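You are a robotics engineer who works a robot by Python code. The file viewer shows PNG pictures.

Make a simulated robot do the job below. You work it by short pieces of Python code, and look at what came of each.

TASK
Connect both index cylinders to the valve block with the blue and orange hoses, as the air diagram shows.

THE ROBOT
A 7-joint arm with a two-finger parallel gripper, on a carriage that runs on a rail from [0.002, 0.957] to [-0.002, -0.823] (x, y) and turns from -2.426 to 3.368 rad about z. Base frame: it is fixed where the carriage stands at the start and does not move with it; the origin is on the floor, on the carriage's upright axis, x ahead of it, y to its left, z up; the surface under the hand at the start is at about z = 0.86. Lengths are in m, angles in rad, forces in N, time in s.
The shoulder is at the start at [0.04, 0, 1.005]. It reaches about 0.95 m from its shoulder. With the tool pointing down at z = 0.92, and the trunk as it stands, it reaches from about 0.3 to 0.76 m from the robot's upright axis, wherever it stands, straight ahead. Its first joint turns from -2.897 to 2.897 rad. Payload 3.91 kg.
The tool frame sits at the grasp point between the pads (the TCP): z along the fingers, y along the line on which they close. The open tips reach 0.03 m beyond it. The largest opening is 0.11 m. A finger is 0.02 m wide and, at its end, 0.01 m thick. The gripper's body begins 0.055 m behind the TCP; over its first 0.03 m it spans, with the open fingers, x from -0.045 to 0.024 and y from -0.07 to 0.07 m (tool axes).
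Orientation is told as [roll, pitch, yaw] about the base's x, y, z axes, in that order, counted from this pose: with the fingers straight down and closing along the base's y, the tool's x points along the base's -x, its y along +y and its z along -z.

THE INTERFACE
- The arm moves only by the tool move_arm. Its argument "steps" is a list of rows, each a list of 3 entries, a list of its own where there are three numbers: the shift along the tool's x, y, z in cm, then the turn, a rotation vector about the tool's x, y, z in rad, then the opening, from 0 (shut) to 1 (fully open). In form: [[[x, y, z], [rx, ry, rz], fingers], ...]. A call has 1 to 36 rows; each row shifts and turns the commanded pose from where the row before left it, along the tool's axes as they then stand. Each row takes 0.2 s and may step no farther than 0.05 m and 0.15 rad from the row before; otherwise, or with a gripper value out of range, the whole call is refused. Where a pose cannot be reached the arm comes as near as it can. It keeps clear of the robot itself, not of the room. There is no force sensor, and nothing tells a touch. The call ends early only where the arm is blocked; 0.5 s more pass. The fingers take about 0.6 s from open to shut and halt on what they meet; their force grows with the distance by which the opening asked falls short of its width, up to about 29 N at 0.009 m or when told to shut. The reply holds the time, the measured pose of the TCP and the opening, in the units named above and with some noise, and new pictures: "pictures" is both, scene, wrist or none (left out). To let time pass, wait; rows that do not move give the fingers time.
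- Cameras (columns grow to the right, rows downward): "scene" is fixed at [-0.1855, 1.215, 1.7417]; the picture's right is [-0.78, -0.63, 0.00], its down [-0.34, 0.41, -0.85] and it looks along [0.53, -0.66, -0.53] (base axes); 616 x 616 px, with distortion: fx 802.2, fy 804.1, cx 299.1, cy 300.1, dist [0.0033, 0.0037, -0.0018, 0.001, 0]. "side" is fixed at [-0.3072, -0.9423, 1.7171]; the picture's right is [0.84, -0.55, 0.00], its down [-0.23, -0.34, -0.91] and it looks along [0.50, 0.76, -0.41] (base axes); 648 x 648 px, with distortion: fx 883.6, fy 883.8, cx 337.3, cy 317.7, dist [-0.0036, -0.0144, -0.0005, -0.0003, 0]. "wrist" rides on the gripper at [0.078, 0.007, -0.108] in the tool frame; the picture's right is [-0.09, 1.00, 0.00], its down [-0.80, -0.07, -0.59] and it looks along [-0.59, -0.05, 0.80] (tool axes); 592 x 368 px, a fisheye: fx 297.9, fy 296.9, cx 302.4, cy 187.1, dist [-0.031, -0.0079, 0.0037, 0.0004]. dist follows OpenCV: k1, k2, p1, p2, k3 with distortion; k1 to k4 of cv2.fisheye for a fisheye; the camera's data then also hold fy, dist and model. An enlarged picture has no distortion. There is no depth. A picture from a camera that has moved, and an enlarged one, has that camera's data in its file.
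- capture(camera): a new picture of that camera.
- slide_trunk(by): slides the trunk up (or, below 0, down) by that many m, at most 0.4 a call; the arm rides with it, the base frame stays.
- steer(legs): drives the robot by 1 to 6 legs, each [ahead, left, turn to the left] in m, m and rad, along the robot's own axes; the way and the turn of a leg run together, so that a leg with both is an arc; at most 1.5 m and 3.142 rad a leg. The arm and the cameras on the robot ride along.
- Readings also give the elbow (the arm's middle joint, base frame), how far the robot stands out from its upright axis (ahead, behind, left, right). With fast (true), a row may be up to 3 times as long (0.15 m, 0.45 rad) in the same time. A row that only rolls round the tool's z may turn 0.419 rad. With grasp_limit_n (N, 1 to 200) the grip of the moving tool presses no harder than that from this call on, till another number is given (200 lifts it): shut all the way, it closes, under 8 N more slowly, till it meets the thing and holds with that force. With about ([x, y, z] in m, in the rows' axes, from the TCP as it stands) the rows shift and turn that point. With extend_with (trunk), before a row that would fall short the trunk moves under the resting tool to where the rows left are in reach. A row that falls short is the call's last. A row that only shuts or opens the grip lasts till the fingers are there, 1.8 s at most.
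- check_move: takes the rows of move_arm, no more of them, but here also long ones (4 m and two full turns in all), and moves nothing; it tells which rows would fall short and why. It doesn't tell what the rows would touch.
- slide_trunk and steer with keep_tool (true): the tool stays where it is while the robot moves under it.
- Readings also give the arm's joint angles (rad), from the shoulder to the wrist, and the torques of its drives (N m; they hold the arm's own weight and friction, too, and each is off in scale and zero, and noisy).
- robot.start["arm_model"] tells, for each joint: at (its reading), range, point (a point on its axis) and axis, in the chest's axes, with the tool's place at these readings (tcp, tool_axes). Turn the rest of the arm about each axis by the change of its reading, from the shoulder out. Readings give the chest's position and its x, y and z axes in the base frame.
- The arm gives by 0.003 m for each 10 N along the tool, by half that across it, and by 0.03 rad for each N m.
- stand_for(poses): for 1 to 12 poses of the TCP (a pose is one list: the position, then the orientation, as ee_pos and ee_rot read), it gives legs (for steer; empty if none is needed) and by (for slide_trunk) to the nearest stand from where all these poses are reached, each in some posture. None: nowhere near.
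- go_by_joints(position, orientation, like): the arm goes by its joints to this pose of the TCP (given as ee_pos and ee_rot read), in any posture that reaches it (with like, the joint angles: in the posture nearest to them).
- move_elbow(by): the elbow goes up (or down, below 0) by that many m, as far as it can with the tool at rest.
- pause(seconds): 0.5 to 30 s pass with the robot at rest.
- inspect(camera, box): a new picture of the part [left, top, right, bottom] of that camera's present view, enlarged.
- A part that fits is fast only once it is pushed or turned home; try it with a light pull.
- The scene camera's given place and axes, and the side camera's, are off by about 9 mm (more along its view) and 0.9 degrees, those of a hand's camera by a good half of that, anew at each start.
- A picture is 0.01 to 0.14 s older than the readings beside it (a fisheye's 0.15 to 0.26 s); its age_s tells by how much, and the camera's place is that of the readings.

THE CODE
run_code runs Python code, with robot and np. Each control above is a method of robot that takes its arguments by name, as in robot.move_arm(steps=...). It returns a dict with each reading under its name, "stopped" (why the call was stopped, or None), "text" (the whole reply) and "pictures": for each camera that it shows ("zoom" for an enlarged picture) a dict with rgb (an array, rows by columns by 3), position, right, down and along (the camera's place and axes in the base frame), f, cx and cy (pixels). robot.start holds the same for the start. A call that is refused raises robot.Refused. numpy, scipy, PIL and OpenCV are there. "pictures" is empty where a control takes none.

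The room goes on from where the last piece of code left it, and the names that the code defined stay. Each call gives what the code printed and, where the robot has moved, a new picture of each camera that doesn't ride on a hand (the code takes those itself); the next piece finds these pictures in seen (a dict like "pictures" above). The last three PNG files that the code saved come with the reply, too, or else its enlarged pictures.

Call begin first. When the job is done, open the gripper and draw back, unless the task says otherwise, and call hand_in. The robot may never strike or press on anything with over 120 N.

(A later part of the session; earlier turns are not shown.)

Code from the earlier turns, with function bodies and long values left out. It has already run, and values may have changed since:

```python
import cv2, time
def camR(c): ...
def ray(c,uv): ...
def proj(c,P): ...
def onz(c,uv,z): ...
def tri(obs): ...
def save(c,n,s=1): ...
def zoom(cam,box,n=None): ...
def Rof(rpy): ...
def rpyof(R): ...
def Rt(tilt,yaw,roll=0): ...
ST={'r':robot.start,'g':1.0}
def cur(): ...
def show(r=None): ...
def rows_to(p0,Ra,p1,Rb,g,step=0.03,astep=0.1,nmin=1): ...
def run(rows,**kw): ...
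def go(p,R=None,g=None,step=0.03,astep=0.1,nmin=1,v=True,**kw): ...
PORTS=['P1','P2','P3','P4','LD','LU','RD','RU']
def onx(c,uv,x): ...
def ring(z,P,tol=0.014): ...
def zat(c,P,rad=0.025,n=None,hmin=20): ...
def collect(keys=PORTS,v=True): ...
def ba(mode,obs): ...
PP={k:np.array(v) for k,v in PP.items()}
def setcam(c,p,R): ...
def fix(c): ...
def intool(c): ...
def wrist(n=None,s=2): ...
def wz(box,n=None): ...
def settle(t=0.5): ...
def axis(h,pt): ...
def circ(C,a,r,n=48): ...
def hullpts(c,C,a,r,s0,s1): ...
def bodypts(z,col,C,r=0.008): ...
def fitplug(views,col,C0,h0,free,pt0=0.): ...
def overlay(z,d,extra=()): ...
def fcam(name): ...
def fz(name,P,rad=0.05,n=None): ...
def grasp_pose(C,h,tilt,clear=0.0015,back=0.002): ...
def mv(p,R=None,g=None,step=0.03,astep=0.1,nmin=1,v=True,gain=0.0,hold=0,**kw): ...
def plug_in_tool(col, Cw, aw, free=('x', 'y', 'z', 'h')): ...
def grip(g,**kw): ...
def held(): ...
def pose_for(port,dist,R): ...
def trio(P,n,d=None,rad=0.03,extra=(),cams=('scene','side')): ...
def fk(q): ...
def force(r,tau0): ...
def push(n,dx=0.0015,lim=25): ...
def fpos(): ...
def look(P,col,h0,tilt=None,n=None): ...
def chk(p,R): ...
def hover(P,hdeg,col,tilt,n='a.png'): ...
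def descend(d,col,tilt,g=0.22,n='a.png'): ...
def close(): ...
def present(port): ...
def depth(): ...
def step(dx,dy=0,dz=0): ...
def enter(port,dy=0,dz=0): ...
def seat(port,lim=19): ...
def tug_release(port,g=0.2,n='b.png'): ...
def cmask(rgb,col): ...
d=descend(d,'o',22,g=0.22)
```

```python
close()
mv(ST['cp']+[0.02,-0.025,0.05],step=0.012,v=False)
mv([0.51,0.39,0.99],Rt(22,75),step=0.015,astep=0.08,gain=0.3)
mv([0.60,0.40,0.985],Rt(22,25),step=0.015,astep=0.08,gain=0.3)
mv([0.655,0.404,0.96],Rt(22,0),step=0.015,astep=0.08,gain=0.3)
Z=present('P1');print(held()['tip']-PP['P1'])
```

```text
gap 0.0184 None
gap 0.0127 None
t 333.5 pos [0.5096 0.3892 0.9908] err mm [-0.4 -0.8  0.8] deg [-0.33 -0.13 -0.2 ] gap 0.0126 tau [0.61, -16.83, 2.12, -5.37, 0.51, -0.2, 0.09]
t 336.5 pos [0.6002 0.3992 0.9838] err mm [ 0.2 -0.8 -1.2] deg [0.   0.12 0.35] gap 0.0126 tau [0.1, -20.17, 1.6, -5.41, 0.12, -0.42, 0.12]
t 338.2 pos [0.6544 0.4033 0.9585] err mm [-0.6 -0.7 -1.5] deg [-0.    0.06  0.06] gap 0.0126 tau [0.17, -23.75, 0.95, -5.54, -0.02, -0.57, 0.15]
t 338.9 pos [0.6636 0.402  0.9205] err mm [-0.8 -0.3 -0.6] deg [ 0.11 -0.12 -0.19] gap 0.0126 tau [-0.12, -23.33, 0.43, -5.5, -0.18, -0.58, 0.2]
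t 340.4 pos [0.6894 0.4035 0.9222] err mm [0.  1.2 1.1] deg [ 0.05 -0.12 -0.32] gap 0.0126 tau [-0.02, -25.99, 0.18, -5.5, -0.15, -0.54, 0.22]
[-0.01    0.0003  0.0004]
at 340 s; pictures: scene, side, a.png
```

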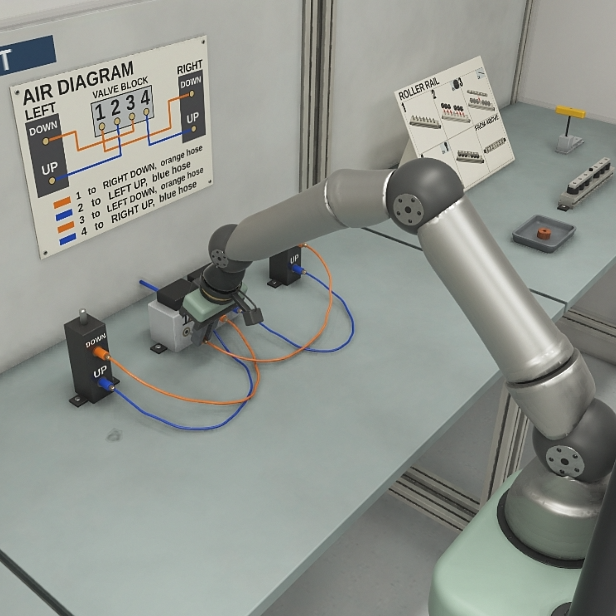

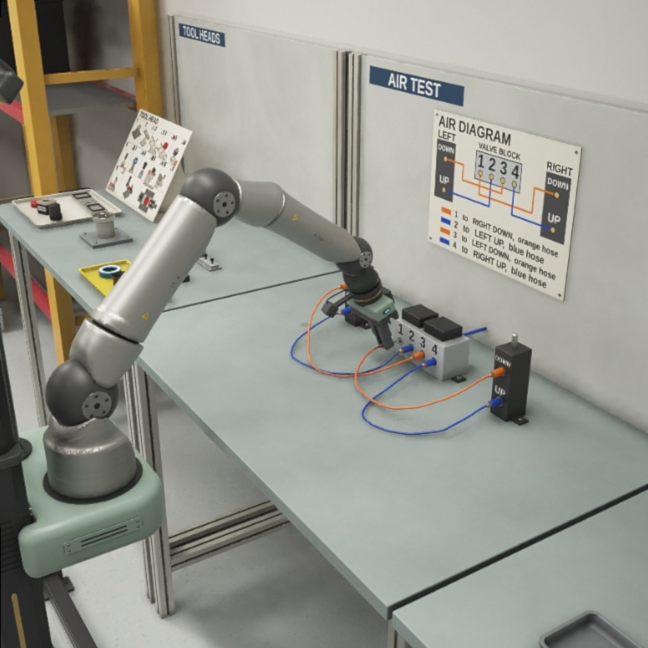

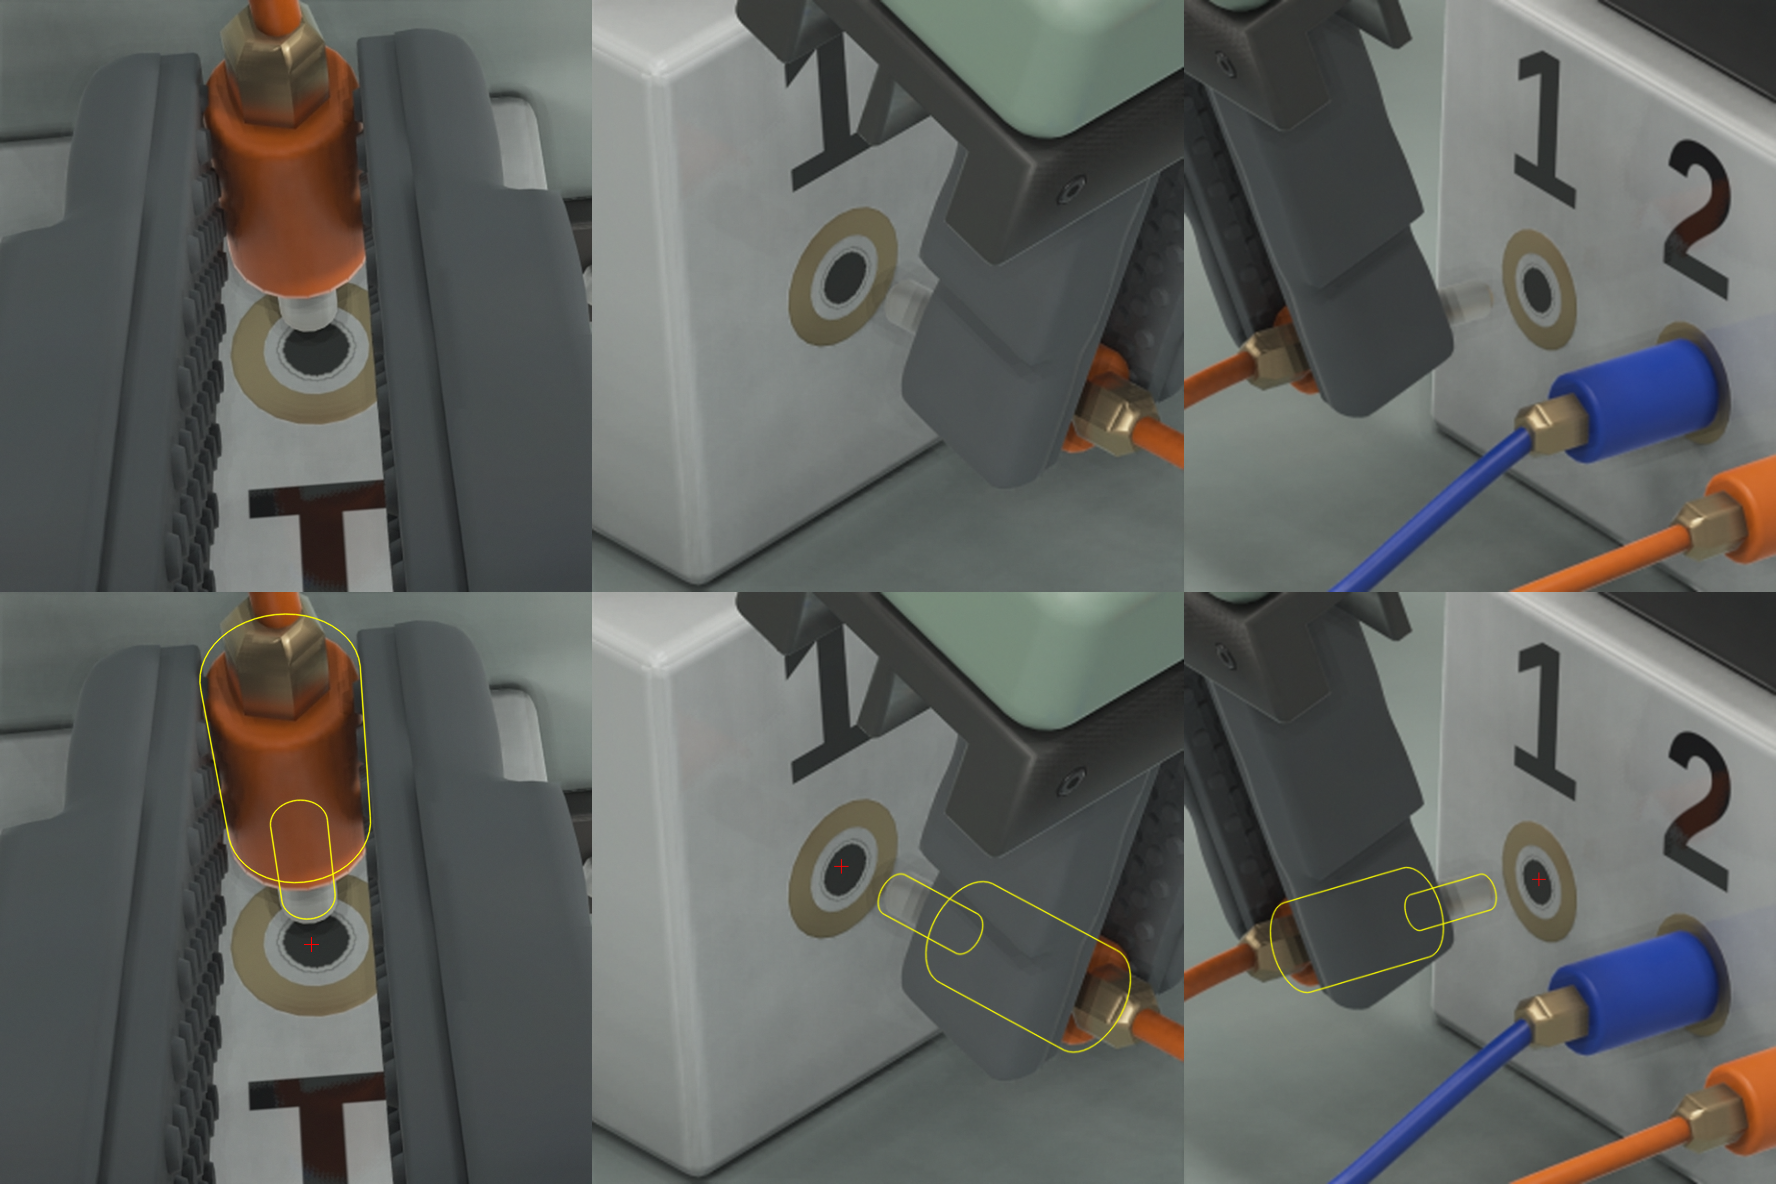

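```python
if enter('P1',dy=0.0002,dz=-0.0014): Z=seat('P1')
else: Z=trio(PP['P1']-[0.010,0,0],'a.png')
```

```text
cmd -1.7 meas -1.9 e [ 0.4 -0.1] F [-0.2 -0.2  0.3] gap 0.0126
cmd 0.1 meas -0.5 e [-0.7  0.1] F [-0.7  0.   0.4] gap 0.0126
cmd 1.9 meas 1.1 e [-0.4  0.1] F [ 1.5  1.  -1. ] gap 0.0126
cmd 3.7 meas 2.6 e [0.2 0.8] F [2.8 1.4 0.4] gap 0.0126
cmd 5.5 meas 3.5 e [0.3 0.7] F [ 4.1  1.3 -0.1] gap 0.0126
cmd 7.3 meas 4.3 e [-0.3  0.1] F [ 3.7  2.  -0.2] gap 0.0126
cmd 9.1 meas 6.9 e [-0.4  0.2] F [ 7.2  2.4 -1.2] gap 0.0126
cmd 10.3 meas 7.9 e [0.3 1.4] F [ 8.9  1.7 -0.9] gap 0.0126
cmd 11.5 meas 8.4 e [0.3 1.3] F [10.8  1.9 -2.6] gap 0.0126
cmd 12.7 meas 8.1 e [0.  0.7] F [12.5  1.2 -3.1] gap 0.0126
cmd 13.9 meas 10.9 e [-1.   0.3] F [10.6  1.5 -3.1] gap 0.0126
cmd 15.1 meas 12.4 e [-0.5  1.1] F [10.   2.1 -2.5] gap 0.0126
cmd 16.3 meas 12.2 e [-0.6  0.1] F [10.6  1.2 -2.1] gap 0.0126
cmd 17.5 meas 12.3 e [-0.5  0.2] F [17.1  1.8 -3.4] gap 0.0126
cmd 18.7 meas 12.3 e [-0.5  0.2] F [16.3  1.8 -2.9] gap 0.0126
cmd 19.9 meas 12.4 e [-0.5  0.3] F [19.6  1.7 -2.8] gap 0.0126
at 351 s; pictures: scene, side, a.png
```

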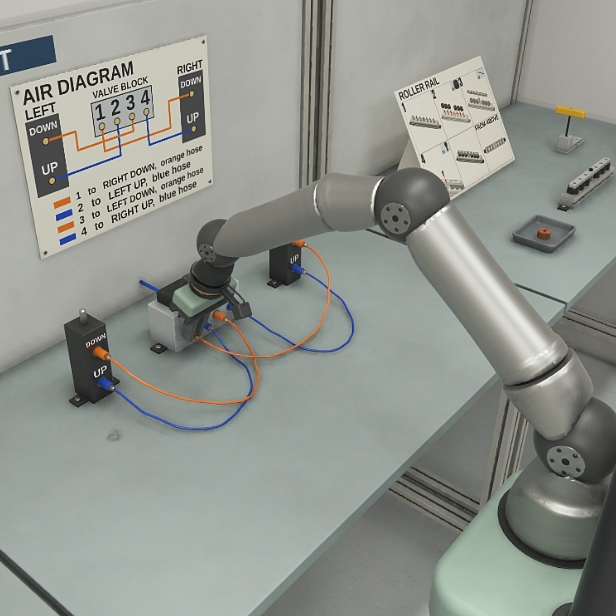

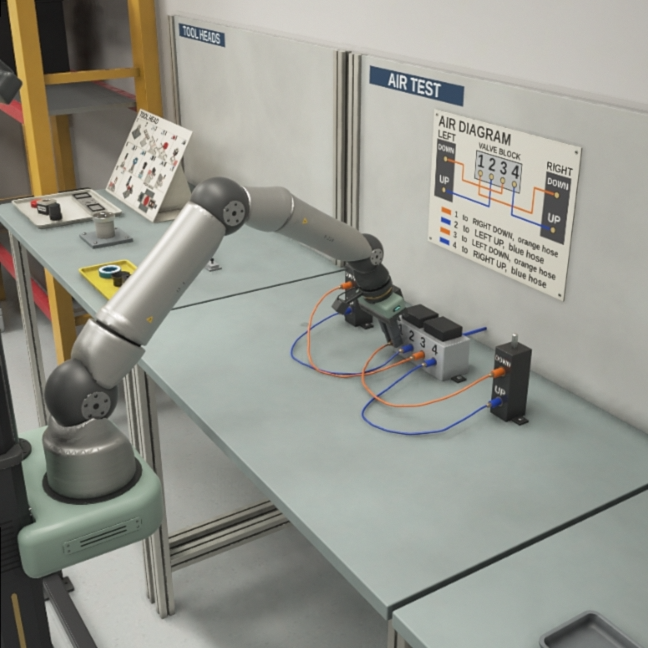

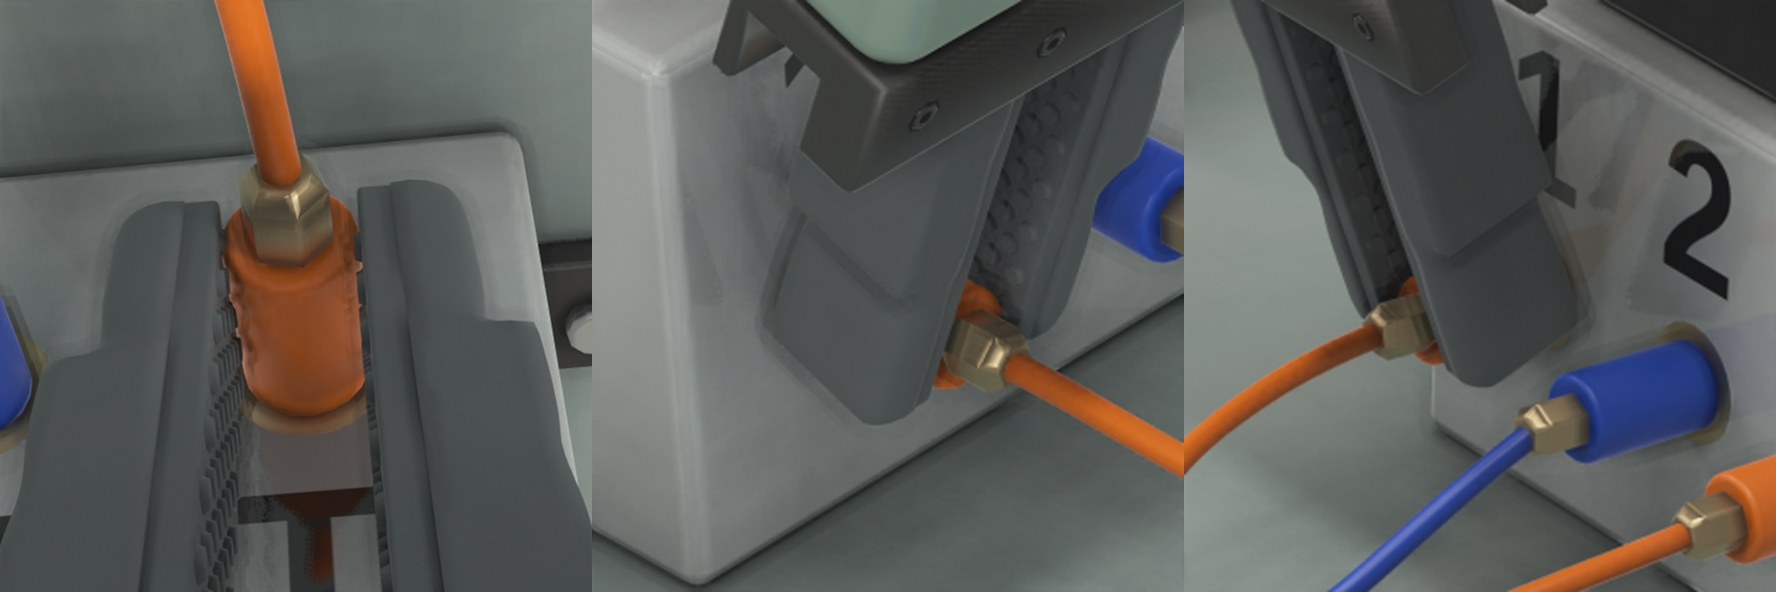

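```python
ok=tug_release('P1',n='x.png');print(ok)
if ok:
    mv([0.58,0.345,1.08],Rt(15,0),gain=0.3)
    mv([0.42,0.25,1.16],Rt(0,0),g=1.0,gain=0.3)
    settle(4)
    A=[fz('scene',PP[k]-[0.012,0,0],0.035)['rgb'] for k in PORTS]
    save(np.vstack([np.hstack([cv2.resize(a,(440,440)) for a in A[:4]]),np.hstack([cv2.resize(a,(440,440)) for a in A[4:]])]),'a.png')
    save(cv2.resize(zoom('scene',[50,170,380,500])['rgb'],(1000,1000),interpolation=cv2.INTER_CUBIC),'b.png')
    save(cv2.resize(zoom('side',[275,220,545,490])['rgb'],(1000,1000),interpolation=cv2.INTER_CUBIC),'c.png')
```

```text
cmd 17.9 meas 12.4 e [-0.5  0.2] F [16.7  2.2 -3.5] gap 0.0126
cmd 11.4 meas 11.9 e [-0.6 -0.3] F [-2.1  1.5 -0.9] gap 0.0126
cmd 10.4 meas 11.8 e [-0.5 -0.4] F [-5.3  1.7 -0.8] gap 0.0126
cmd 9.4 meas 11.8 e [-0.9 -0.1] F [-8.1  0.9  1.1] gap 0.0126
gap 0.0214 None
t 357.2 pos [0.6611 0.4032 0.9825] err mm [-0.3  0.3  0.5] deg [-0.02 -0.2   0.15] gap 0.0214 tau [0.79, -23.3, 0.8, -5.85, -0.02, -0.39, 0.11]
True
t 358.7 pos [0.5795 0.3438 1.0812] err mm [-0.5 -1.2  1.2] deg [ 0.06 -0.24  0.07] gap 0.0214 tau [0.39, -18.28, 0.17, -6.44, -0.14, -0.3, 0.13]
t 360.6 pos [0.4197 0.2502 1.1608] err mm [-0.3  0.2  0.8] deg [0.11 0.23 0.29] gap 0.1097 tau [0.12, -11.32, 0.57, -6.12, -0.11, -0.03, 0.26]
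at 365 s; pictures: scene, side, a.png, b.png, c.png
```

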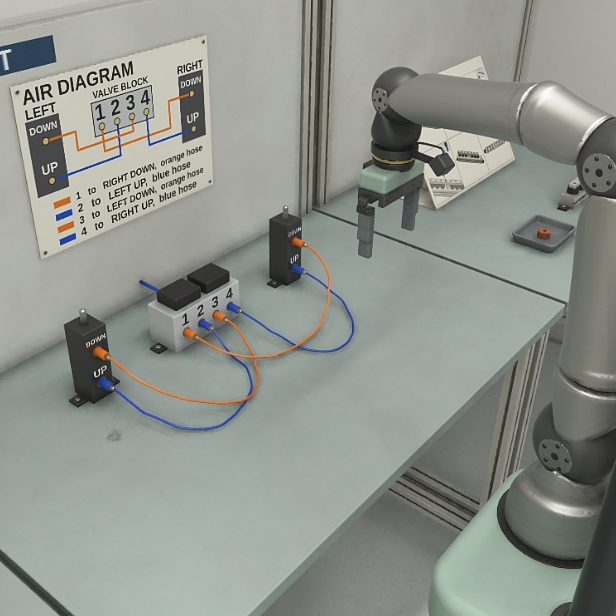

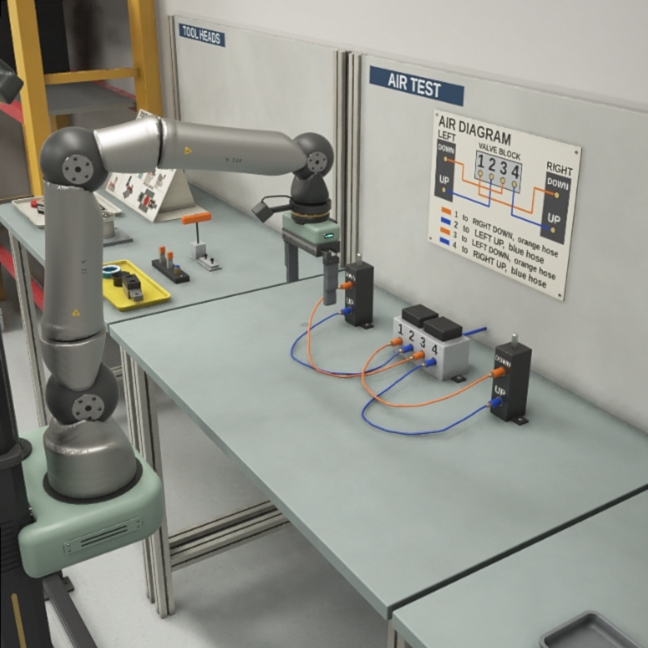

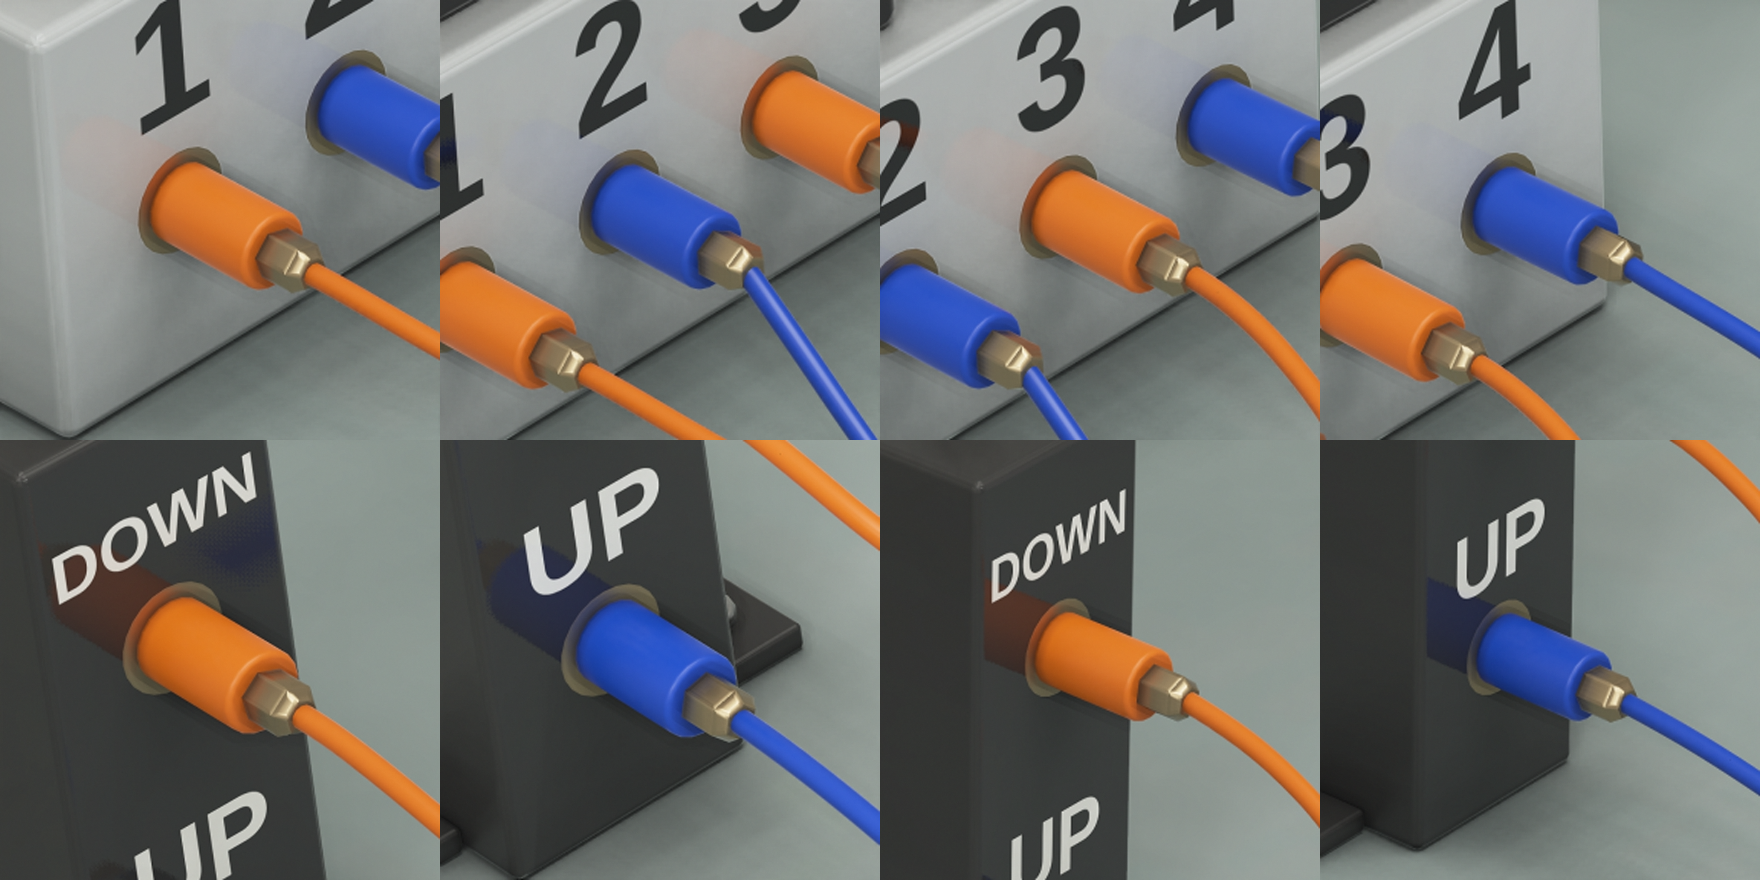

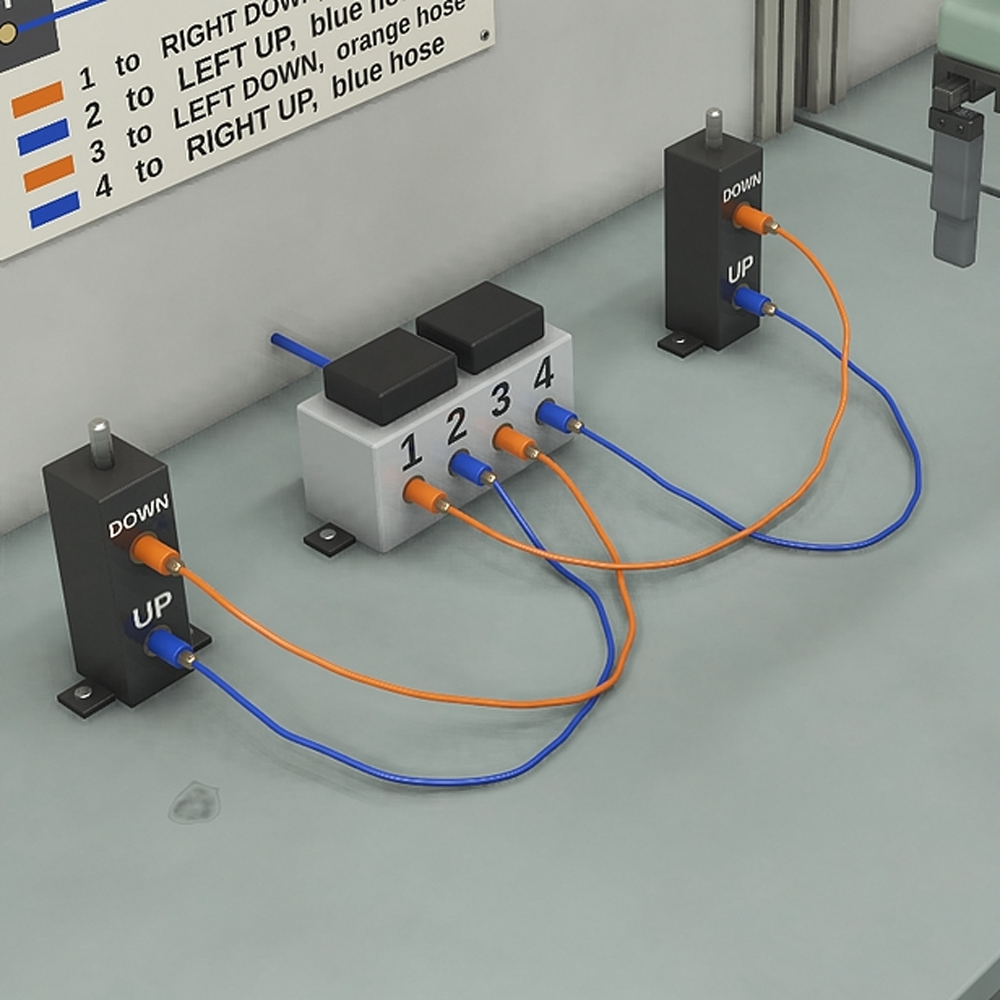

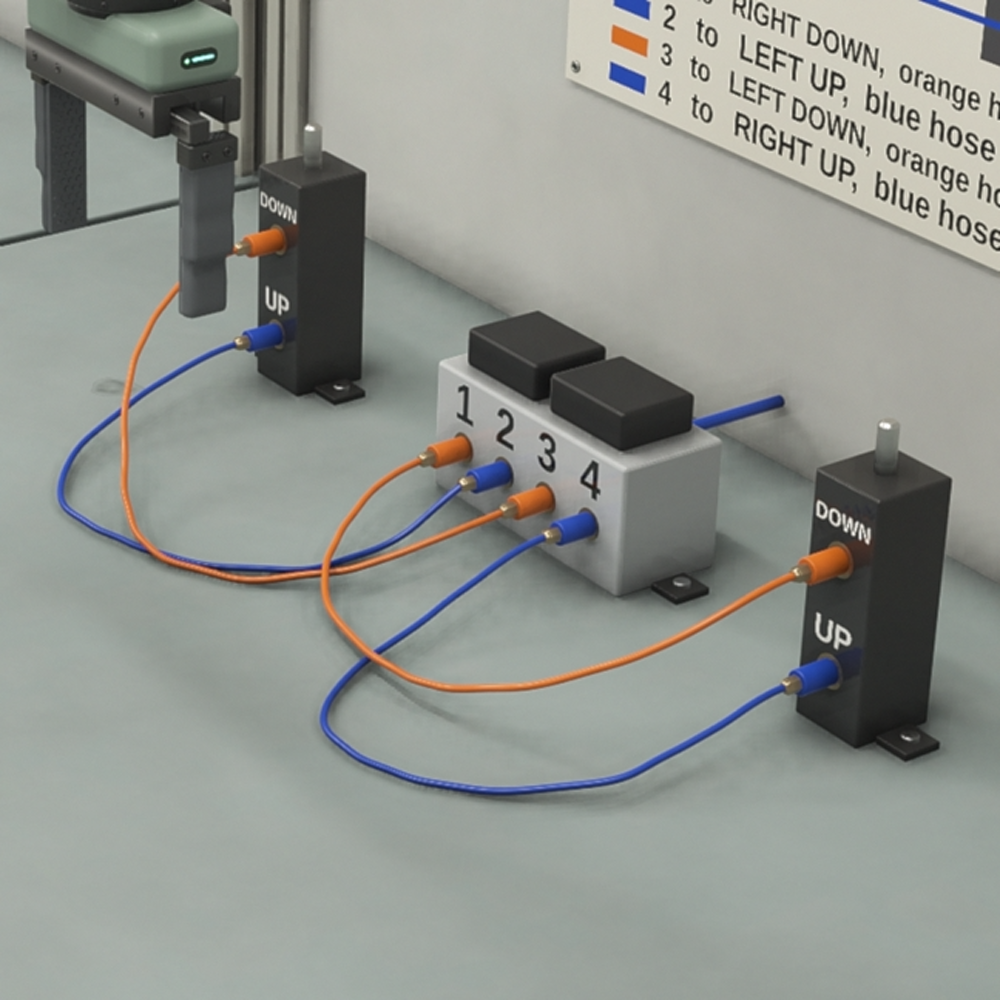

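Request:
hand_in()

```text
Handed in.
```

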